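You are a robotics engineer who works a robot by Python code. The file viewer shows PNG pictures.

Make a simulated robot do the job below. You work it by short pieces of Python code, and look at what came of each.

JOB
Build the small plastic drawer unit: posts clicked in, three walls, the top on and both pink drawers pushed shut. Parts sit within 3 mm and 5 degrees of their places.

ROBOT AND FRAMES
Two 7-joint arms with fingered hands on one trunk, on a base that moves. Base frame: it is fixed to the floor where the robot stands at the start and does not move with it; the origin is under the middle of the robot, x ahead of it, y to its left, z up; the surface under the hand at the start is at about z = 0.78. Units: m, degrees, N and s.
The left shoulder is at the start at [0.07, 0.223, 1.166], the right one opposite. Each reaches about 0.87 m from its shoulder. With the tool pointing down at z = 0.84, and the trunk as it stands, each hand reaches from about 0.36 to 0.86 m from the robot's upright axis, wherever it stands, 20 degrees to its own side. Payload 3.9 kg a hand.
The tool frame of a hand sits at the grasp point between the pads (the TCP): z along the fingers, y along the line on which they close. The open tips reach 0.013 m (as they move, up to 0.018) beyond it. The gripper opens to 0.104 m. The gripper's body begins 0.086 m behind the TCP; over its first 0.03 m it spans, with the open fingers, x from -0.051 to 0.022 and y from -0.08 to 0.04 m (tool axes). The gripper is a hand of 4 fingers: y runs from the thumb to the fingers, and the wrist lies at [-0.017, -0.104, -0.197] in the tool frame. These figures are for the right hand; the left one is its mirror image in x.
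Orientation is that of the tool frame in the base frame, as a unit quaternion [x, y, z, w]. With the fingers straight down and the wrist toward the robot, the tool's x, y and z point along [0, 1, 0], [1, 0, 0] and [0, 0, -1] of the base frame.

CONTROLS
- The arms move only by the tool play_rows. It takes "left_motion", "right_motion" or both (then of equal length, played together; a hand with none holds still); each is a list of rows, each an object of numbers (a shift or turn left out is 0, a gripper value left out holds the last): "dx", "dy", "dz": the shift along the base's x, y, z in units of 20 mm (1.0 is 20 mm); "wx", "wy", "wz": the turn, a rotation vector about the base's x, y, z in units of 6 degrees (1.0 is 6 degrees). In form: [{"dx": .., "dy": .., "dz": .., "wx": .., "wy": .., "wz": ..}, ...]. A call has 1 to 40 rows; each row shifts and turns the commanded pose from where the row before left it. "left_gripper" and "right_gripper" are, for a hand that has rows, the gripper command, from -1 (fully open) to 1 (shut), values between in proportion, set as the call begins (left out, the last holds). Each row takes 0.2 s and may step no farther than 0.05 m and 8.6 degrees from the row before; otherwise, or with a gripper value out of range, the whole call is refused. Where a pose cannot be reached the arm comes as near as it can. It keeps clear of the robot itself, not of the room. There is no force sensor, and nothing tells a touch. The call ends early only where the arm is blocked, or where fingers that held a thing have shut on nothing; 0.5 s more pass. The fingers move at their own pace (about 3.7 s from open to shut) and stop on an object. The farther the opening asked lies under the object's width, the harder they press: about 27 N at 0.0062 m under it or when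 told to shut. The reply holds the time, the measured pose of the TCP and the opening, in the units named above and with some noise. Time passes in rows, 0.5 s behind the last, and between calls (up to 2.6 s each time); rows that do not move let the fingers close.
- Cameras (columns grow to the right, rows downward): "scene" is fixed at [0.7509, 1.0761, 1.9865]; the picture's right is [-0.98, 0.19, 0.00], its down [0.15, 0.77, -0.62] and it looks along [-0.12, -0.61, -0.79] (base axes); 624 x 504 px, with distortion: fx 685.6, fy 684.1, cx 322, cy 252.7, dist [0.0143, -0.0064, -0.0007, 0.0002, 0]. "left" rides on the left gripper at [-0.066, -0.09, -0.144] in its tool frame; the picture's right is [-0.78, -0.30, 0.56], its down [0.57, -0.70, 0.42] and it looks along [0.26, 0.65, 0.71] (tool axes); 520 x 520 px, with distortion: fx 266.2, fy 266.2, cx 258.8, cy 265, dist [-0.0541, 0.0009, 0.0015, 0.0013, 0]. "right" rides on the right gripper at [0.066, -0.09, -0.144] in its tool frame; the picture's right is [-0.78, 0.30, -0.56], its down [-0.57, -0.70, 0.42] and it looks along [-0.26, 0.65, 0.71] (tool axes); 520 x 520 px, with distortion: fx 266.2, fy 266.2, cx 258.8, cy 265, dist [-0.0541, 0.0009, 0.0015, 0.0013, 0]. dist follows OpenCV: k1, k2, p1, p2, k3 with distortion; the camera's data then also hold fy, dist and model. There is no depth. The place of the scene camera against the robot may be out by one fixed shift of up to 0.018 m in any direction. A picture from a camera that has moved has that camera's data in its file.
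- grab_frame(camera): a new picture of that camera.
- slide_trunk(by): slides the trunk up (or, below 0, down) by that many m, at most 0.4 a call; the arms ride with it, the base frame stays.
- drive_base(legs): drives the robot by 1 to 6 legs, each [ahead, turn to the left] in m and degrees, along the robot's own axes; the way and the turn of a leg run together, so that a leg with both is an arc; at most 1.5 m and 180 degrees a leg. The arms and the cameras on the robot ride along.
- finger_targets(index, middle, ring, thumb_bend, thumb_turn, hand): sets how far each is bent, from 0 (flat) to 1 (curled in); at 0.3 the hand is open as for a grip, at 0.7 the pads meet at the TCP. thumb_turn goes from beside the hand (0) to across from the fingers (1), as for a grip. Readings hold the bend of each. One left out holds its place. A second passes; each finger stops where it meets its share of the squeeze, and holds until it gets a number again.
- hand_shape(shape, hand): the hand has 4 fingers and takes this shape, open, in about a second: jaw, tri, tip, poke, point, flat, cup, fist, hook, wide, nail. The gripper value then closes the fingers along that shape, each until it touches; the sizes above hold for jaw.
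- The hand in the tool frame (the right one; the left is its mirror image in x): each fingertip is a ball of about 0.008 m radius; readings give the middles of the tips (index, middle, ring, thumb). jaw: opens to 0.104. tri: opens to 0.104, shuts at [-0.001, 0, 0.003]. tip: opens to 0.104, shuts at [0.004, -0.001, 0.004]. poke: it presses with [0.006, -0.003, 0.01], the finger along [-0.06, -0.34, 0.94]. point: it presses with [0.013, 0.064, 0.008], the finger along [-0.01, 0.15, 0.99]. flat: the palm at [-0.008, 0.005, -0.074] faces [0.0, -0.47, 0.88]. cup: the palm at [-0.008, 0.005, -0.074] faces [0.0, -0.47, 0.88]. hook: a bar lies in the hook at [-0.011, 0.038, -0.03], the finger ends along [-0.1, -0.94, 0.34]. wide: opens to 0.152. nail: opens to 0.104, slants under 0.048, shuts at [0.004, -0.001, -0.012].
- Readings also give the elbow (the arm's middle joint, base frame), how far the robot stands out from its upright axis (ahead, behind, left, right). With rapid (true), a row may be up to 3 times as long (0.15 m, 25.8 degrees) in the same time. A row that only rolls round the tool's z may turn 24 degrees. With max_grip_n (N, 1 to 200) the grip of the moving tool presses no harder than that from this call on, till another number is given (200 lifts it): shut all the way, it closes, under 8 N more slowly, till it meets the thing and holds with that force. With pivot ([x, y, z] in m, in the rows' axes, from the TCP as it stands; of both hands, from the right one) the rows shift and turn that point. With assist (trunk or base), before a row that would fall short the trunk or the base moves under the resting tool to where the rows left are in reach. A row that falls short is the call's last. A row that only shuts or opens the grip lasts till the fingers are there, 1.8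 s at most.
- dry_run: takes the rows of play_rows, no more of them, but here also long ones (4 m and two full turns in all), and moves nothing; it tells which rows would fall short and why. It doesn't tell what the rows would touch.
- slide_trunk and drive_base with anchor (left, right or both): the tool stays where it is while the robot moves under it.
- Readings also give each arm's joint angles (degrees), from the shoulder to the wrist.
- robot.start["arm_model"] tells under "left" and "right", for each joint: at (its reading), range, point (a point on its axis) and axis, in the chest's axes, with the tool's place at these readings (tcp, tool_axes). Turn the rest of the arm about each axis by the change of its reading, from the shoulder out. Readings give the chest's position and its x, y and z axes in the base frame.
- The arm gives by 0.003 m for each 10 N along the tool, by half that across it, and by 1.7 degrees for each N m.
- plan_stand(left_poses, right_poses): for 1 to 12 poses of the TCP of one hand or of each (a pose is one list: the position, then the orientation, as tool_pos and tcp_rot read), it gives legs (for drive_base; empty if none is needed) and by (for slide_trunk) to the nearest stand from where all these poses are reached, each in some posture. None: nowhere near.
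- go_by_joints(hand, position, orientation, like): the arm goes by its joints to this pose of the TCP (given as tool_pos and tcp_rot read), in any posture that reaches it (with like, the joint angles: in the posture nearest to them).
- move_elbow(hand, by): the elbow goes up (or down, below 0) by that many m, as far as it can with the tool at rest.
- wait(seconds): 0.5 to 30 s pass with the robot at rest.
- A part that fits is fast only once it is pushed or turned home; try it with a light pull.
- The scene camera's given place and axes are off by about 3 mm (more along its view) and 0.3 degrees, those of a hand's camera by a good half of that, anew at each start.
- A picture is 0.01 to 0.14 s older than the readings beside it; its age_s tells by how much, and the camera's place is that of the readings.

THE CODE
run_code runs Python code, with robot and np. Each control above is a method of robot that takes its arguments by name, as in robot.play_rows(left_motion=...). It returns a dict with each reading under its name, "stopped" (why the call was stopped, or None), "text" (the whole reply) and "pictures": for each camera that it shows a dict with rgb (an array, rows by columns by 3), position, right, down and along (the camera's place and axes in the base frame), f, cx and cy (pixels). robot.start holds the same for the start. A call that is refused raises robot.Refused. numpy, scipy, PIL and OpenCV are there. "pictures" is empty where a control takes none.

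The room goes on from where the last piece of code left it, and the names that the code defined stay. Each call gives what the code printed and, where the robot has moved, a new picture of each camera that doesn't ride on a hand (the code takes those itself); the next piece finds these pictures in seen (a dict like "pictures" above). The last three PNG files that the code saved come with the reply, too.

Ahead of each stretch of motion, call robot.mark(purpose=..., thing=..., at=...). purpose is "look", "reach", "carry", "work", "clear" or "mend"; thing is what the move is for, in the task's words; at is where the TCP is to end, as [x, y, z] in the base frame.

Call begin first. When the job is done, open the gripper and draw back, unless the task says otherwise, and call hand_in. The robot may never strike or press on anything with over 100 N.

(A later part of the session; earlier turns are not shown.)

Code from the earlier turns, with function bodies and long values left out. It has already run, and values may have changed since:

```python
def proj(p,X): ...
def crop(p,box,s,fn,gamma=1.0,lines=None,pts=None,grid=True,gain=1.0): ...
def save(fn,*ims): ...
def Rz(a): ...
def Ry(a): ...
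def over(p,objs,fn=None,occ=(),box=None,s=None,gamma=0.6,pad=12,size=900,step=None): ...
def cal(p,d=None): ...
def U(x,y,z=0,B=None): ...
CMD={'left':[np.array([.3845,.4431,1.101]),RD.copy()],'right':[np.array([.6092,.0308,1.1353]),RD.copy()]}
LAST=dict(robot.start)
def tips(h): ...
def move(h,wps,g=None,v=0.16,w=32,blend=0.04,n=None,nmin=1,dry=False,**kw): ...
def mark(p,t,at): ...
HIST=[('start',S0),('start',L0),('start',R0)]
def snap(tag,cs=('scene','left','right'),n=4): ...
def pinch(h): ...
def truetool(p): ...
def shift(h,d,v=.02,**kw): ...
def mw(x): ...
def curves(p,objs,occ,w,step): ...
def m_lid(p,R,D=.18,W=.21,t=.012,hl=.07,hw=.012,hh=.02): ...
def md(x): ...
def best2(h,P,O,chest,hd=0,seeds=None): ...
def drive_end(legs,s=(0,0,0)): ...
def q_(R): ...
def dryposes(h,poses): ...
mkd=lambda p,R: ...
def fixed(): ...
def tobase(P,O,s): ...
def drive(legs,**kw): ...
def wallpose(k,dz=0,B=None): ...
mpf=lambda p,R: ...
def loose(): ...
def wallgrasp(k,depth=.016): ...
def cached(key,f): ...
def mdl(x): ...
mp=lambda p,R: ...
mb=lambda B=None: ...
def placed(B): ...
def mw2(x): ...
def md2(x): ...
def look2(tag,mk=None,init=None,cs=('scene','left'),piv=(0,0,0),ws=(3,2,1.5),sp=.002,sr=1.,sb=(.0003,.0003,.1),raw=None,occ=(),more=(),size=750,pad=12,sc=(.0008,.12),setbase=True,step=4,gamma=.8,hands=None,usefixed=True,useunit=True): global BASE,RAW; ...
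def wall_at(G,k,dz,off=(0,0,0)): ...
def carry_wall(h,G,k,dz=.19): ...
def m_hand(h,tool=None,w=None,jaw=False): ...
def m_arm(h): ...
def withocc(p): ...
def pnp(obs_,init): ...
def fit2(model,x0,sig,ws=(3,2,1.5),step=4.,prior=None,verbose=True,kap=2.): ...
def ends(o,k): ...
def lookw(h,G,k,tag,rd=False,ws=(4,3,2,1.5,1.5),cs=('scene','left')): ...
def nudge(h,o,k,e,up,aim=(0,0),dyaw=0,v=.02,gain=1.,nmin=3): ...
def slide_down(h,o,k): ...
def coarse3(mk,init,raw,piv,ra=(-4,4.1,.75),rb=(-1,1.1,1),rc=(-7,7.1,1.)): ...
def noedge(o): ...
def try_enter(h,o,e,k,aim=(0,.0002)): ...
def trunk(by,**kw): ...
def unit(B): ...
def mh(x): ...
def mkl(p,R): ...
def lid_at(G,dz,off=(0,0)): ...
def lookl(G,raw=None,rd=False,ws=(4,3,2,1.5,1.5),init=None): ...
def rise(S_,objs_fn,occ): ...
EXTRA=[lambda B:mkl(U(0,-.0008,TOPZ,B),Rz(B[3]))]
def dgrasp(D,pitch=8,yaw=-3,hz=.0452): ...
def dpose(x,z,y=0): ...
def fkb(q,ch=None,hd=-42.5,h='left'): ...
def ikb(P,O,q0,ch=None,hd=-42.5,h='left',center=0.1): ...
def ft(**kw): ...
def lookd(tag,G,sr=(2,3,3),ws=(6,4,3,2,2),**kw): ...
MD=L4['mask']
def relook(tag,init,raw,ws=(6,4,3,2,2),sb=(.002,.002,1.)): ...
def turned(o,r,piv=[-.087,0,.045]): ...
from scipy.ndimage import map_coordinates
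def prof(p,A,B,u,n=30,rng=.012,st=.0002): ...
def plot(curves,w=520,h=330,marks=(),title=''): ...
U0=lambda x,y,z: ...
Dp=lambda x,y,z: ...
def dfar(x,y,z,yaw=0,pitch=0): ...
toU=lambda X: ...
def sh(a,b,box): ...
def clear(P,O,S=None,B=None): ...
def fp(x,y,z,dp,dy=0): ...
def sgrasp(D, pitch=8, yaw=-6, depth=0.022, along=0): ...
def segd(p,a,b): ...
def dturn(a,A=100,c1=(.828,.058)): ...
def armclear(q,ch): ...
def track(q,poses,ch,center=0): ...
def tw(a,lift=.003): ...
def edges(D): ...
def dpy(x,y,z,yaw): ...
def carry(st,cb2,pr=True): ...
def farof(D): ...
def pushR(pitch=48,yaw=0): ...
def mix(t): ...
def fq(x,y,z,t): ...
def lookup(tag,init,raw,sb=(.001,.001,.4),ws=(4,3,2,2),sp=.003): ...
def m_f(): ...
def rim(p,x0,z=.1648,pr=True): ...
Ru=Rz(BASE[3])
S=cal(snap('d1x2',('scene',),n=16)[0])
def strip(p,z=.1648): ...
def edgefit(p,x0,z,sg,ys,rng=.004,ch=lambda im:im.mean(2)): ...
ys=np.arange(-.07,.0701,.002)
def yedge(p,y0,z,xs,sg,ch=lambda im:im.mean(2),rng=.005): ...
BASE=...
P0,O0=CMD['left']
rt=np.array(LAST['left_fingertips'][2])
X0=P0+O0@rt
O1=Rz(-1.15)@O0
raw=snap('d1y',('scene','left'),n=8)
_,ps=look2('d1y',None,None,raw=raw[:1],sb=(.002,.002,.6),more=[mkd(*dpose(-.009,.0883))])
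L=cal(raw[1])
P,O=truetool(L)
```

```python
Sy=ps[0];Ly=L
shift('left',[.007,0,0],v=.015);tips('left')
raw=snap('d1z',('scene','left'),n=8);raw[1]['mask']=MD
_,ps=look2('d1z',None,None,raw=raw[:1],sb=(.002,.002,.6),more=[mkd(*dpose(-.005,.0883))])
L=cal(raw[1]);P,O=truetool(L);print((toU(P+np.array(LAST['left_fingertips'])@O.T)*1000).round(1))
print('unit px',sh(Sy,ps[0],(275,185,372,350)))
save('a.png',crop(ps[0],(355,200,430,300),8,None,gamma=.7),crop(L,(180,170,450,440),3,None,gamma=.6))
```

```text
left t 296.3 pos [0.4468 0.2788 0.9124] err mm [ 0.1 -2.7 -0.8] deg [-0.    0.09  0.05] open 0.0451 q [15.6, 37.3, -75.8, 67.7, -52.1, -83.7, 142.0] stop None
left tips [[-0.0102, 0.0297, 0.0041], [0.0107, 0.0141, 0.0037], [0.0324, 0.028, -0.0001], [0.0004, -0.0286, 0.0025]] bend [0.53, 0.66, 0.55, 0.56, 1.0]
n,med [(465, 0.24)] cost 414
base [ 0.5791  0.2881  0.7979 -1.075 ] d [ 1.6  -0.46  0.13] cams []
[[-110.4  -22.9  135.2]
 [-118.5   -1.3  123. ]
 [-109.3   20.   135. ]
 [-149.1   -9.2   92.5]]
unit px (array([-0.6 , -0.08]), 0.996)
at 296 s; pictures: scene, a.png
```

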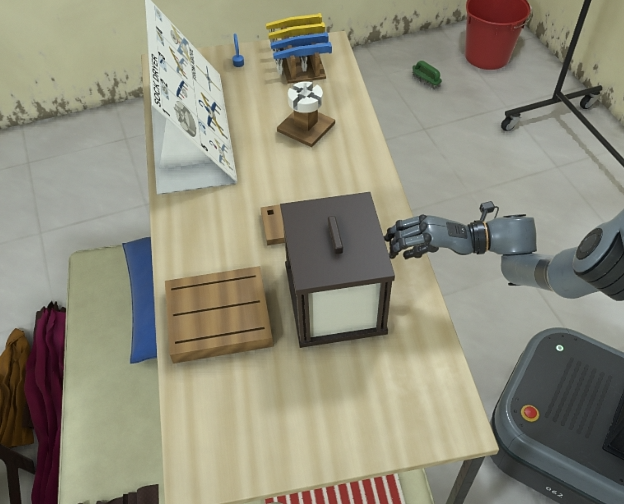

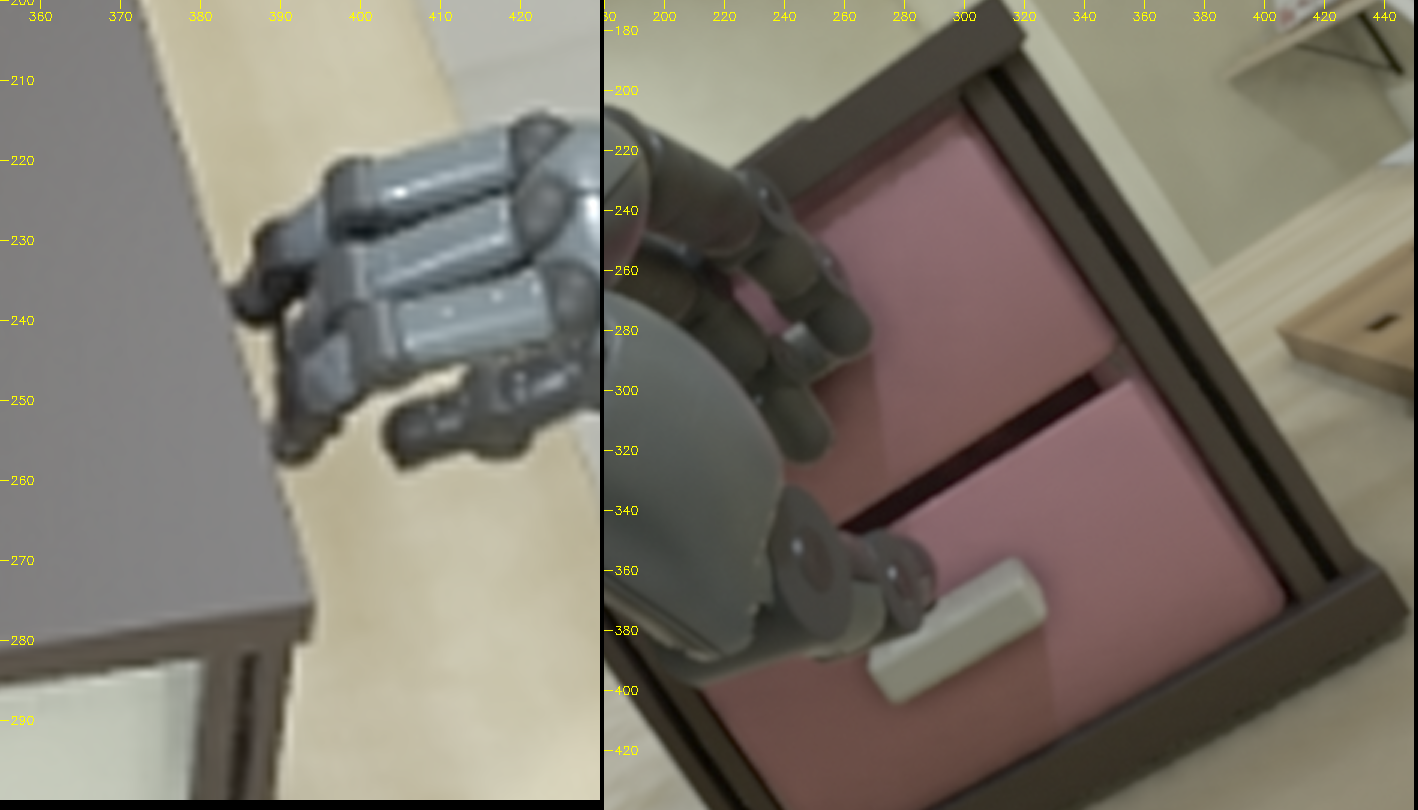

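```python
P0,O0=CMD['left'];O1=Ru@Ry(14)@Ru.T@O0;T=P0+Ru@[-.075,-.01,.045]
mark('clear','pink drawer',T)
move('left',[P0+Ru@[-.02,0,0],(T,O1)],v=.08,w=22,blend=.012)
raw=snap('fin',('scene','left','right'),n=16)
L=cal(raw[1]);crop(L,(150,140,450,440),3.6,'a.png',gamma=.6,gain=1.2)
crop(cal(raw[2]),(0,50,140,240),5,'b.png',gamma=.7)
crop(cal(raw[0]),(265,175,425,360),5.5,'c.png',gamma=.7)
```

```text
left t 298.4 pos [0.3748 0.2705 0.9579] err mm [ 3.3 -2.5 -0.3] deg [-0.02  0.16  0.17] open 0.0445 q [10.6, 44.5, -72.5, 96.0, -43.0, -87.1, 127.5] stop None
at 298 s; pictures: scene, a.png, b.png, c.png
```

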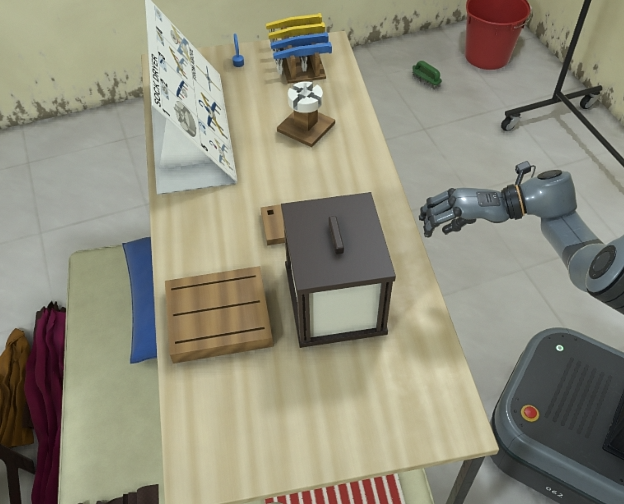

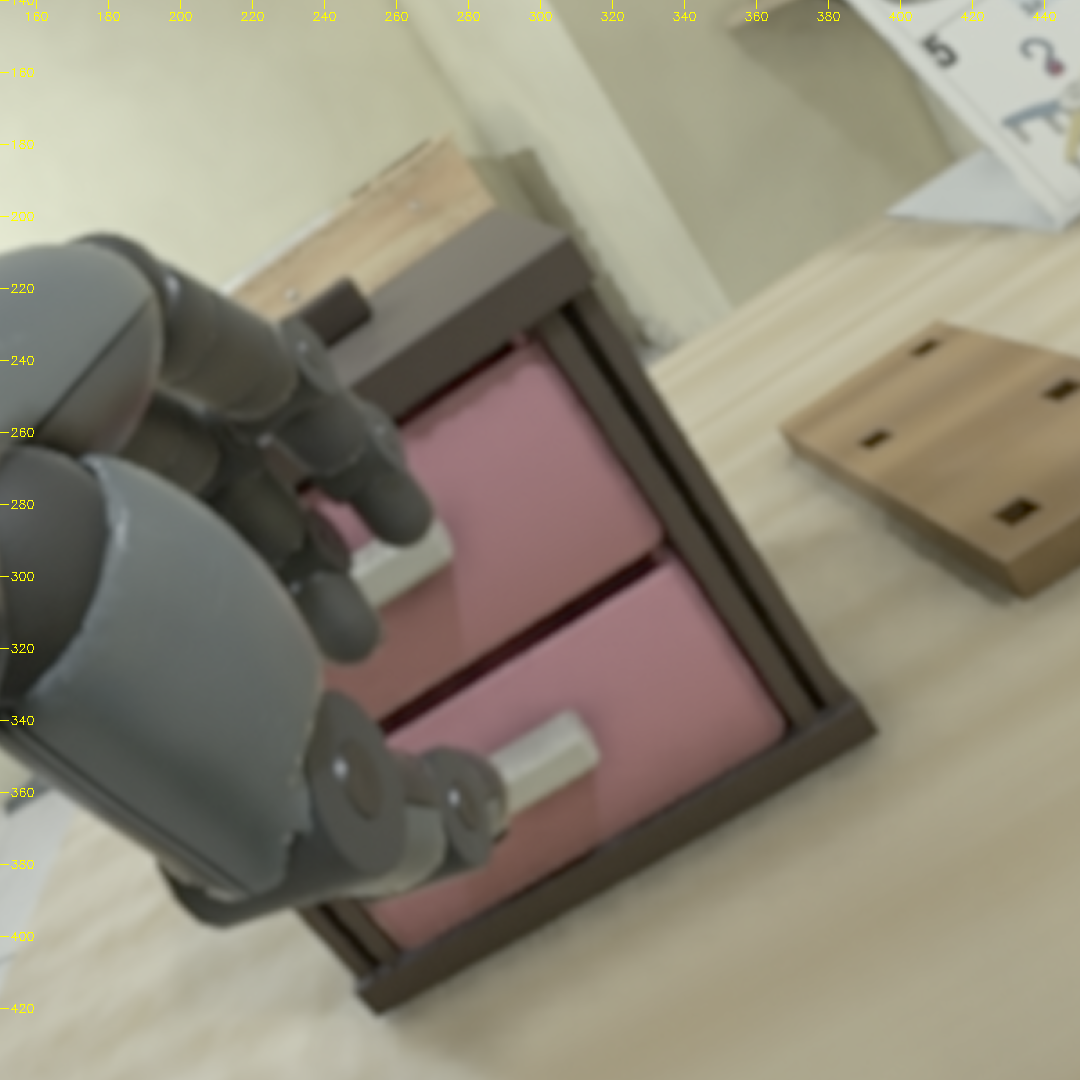

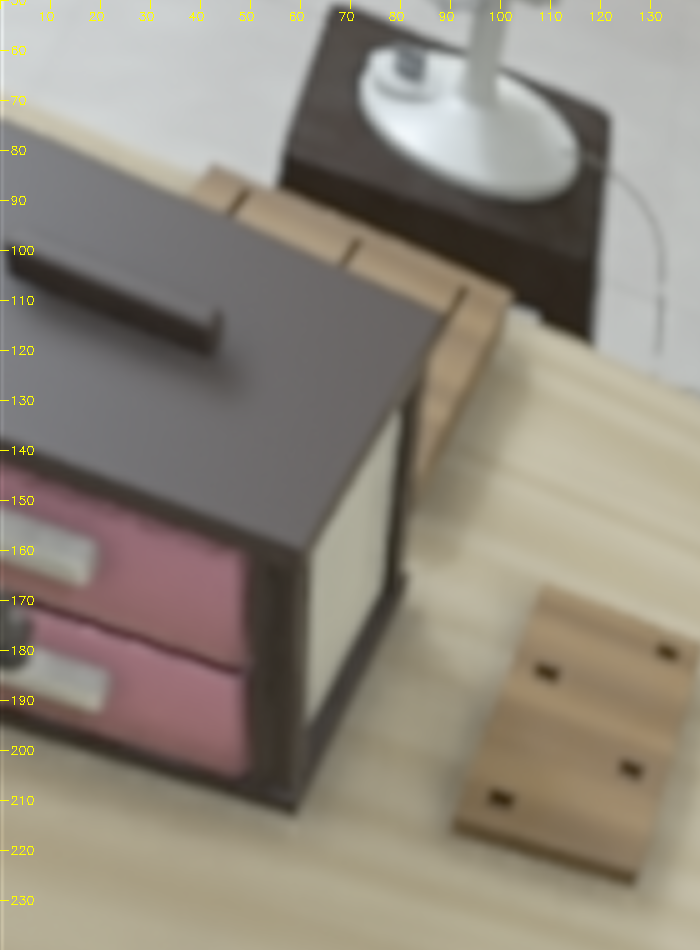

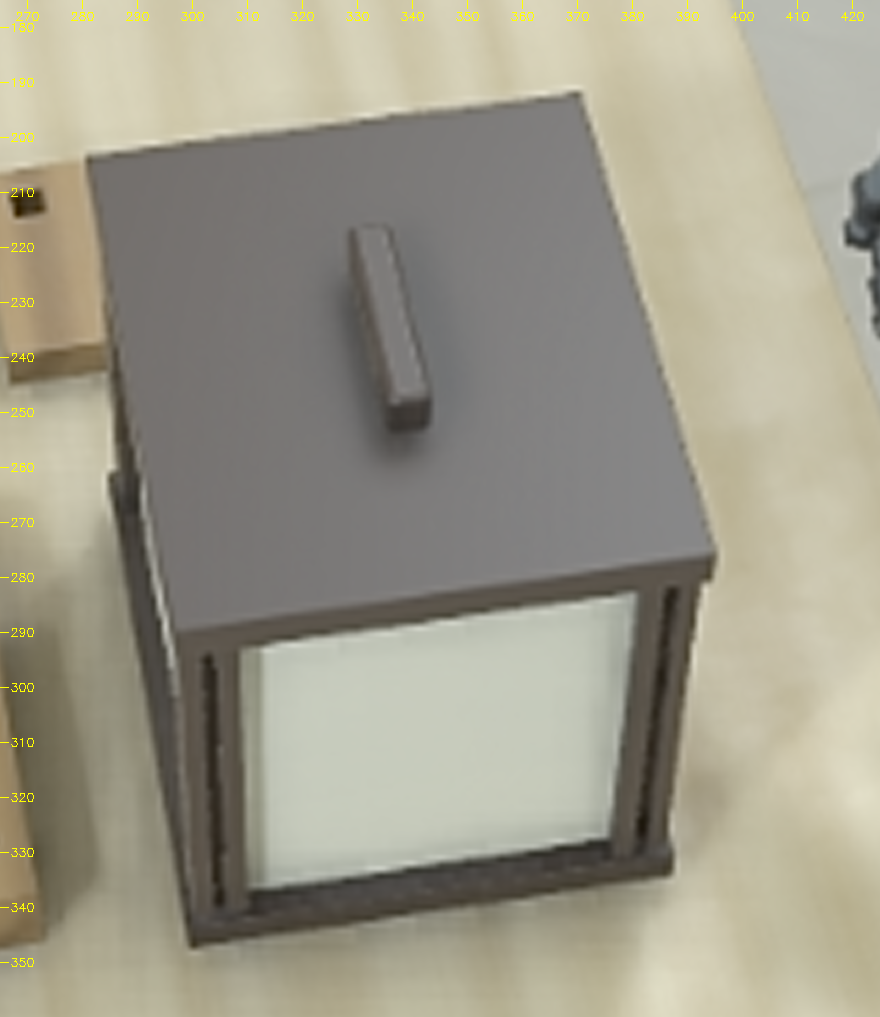

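```python
raw[1]['mask']=MD
ex_=EXTRA.pop()
cp=[cal(q) for q in raw];oc=[withocc(q) for q in raw]
def get(x):
    B=BASE+[x[0],x[1],0,x[2]];R=Rz(B[3])
    ds=[(B[:3]+R@[-.005+x[3],-.0005+x[4],.0012+x[9]],Rz(B[3]+x[5])),(B[:3]+R@[-.005+x[6],-.0005+x[7],.0875+x[10]],Rz(B[3]+x[8]))]
    return B,ds,[cal(q,np.r_[e[:3],np.radians(e[3:])]) for q,e in zip(cp,x[11:].reshape(-1,6))]
def m(x):
    B,ds,ps=get(x);ob=fixed()+unit(B)+[mkd(*d) for d in ds];return [(p,ob,c) for p,c in zip(ps,oc)]
sig=np.r_[.002,.002,.5,[.003,.001,.5]*2,.0005,.001,[.00005]*3+[.004]*3,([.002]*3+[.3]*3)*2]
x,sd=fit2(m,np.zeros(len(sig)),sig,ws=(4,3,2,2));B,ds,ps=get(x);EXTRA.append(ex_)
print('base',B,'lower front %.1f y %.1f yaw %.2f | upper front %.1f y %.1f yaw %.2f'%(-85+x[3]*1e3,x[4]*1e3,x[5],-85+x[6]*1e3,x[7]*1e3,x[8]),'z',x[9:11]*1e3,'sd',sd[[3,6]]*1e3)
ob=unit(B)[:-1]+[mkd(*d) for d in ds]
save('a.png',over(ps[1],ob,box=(220,190,410,430),s=4.2,gamma=.6),over(ps[2],ob,box=(0,100,100,225),s=7.8,gamma=.6))
s0=robot.start['pictures']['scene']['rgb'];s1_=raw[0]['rgb']
save('b.png',np.uint8(s0),np.uint8(np.clip(s1_,0,255)))
```

```text
n,med [(465, 0.25), (508, 0.25), (371, 0.35)] cost 693
base [ 0.5784  0.2884  0.7979 -1.2284] lower front -85.0 y 1.8 yaw 0.03 | upper front -85.0 y 2.5 yaw -0.30 z [1.3371 0.6343] sd [0.421  0.4146]
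at 298 s; pictures: a.png, b.png
```

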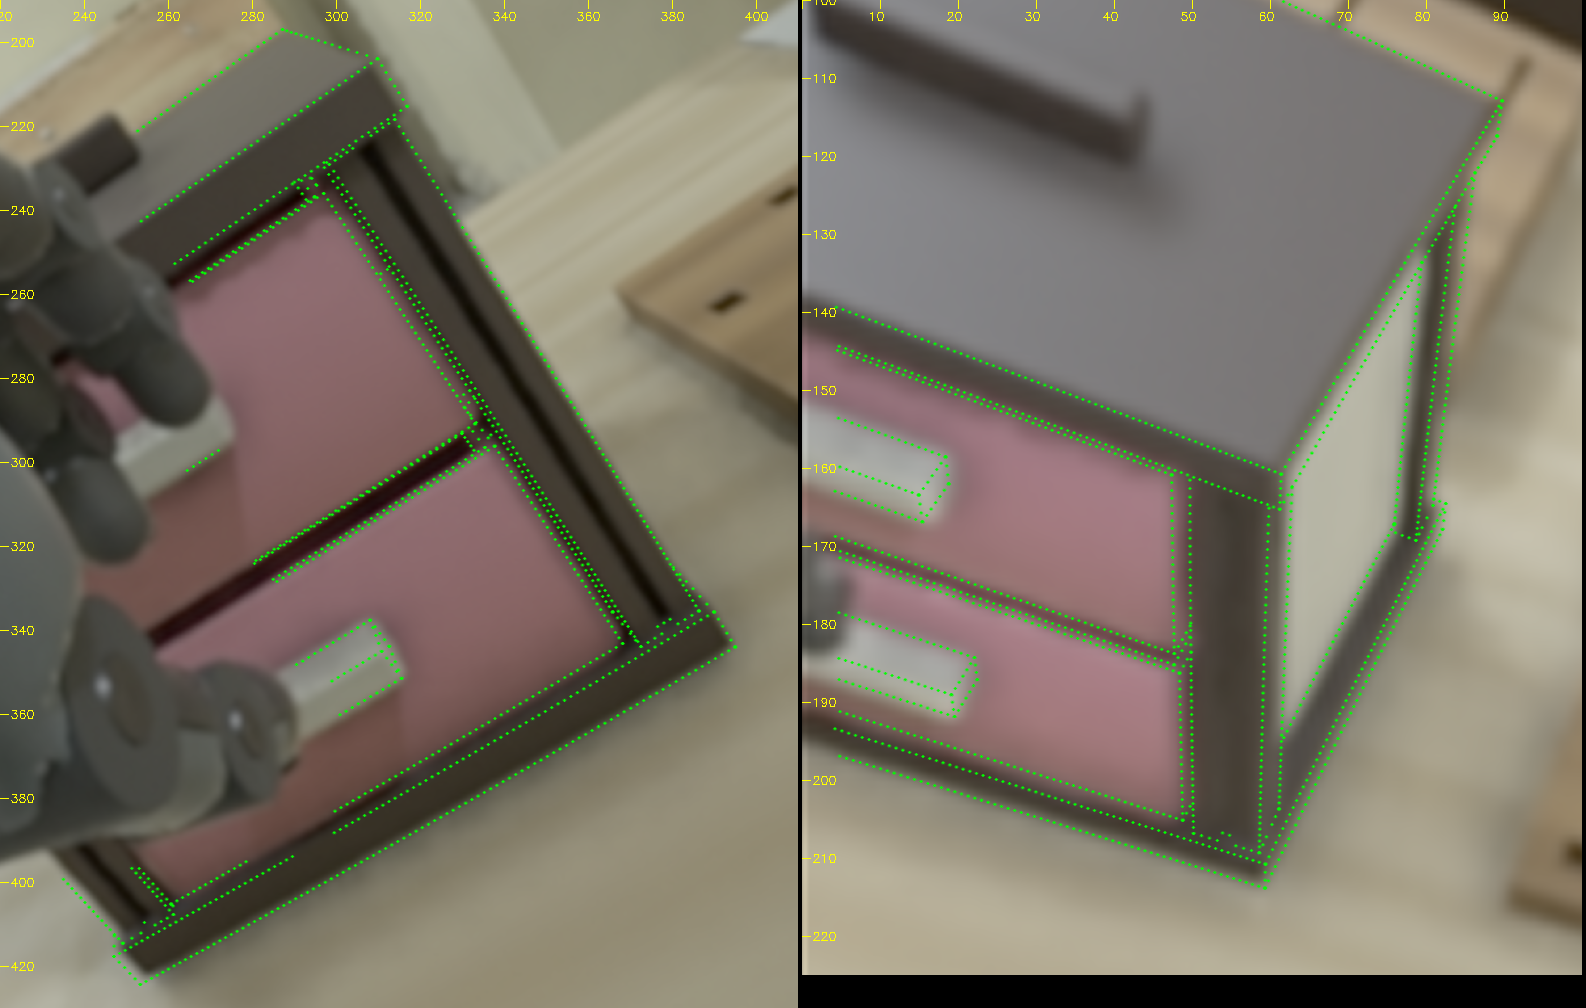

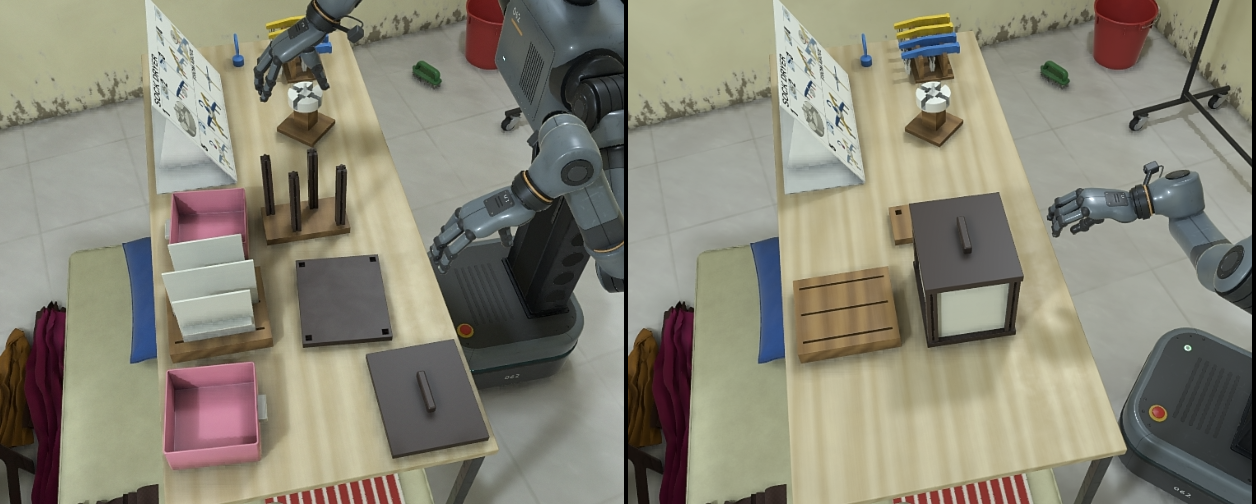

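```python
P0,O0=CMD['left'];T=P0+Ru@[-.085,-.02,.02]
r=move('left',[T],v=.09,dry=True);assert 'every row is in reach' in r['text']
mark('clear','drawer unit',T)
move('left',[T],v=.07,g=-1)
raw=snap('end',('scene','left'),n=8)
_,ps=look2('end',None,None,raw=raw[:1],sb=(.002,.002,.6))
crop(raw[1],(120,120,460,460),3,'a.png',gamma=.65)
```

```text
7 every row is in reach
left fingertips at the last pose, as now bent (base frame): [[0.313, 0.241, 0.991], [0.302, 0.262, 0.981], [0.314, 0.283, 0.99], [0.266, 0.254, 0.959]]
left t 300.5 pos [0.2881 0.2531 0.977 ] err mm [ 1.9 -1.6 -1.2] deg [-0.05  0.07 -0.01] open 0.0963 q [8.2, 37.0, -76.6, 100.1, -48.2, -97.8, 122.9] stop None
n,med [(466, 0.24)] cost 385
base [ 0.5784  0.2886  0.7979 -1.2343] d [-0.73  0.49 -0.16] cams []
at 309 s; pictures: scene, a.png
```

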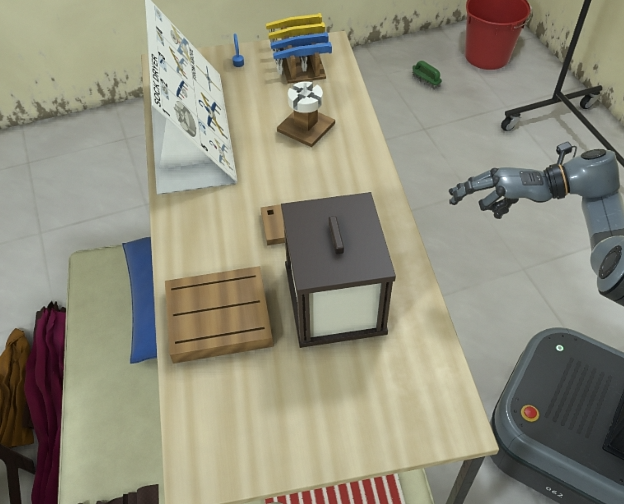

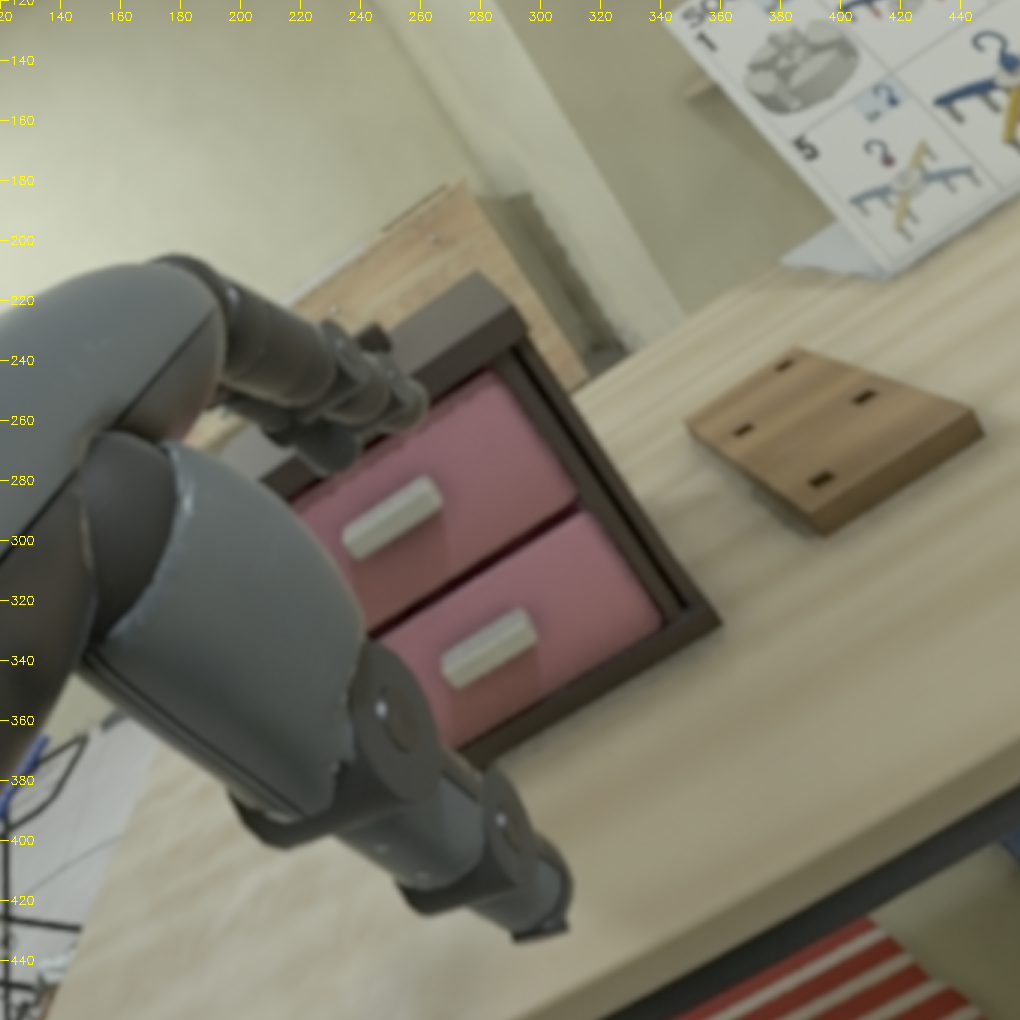

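Request:
hand_in()

```text
Handed in.
```

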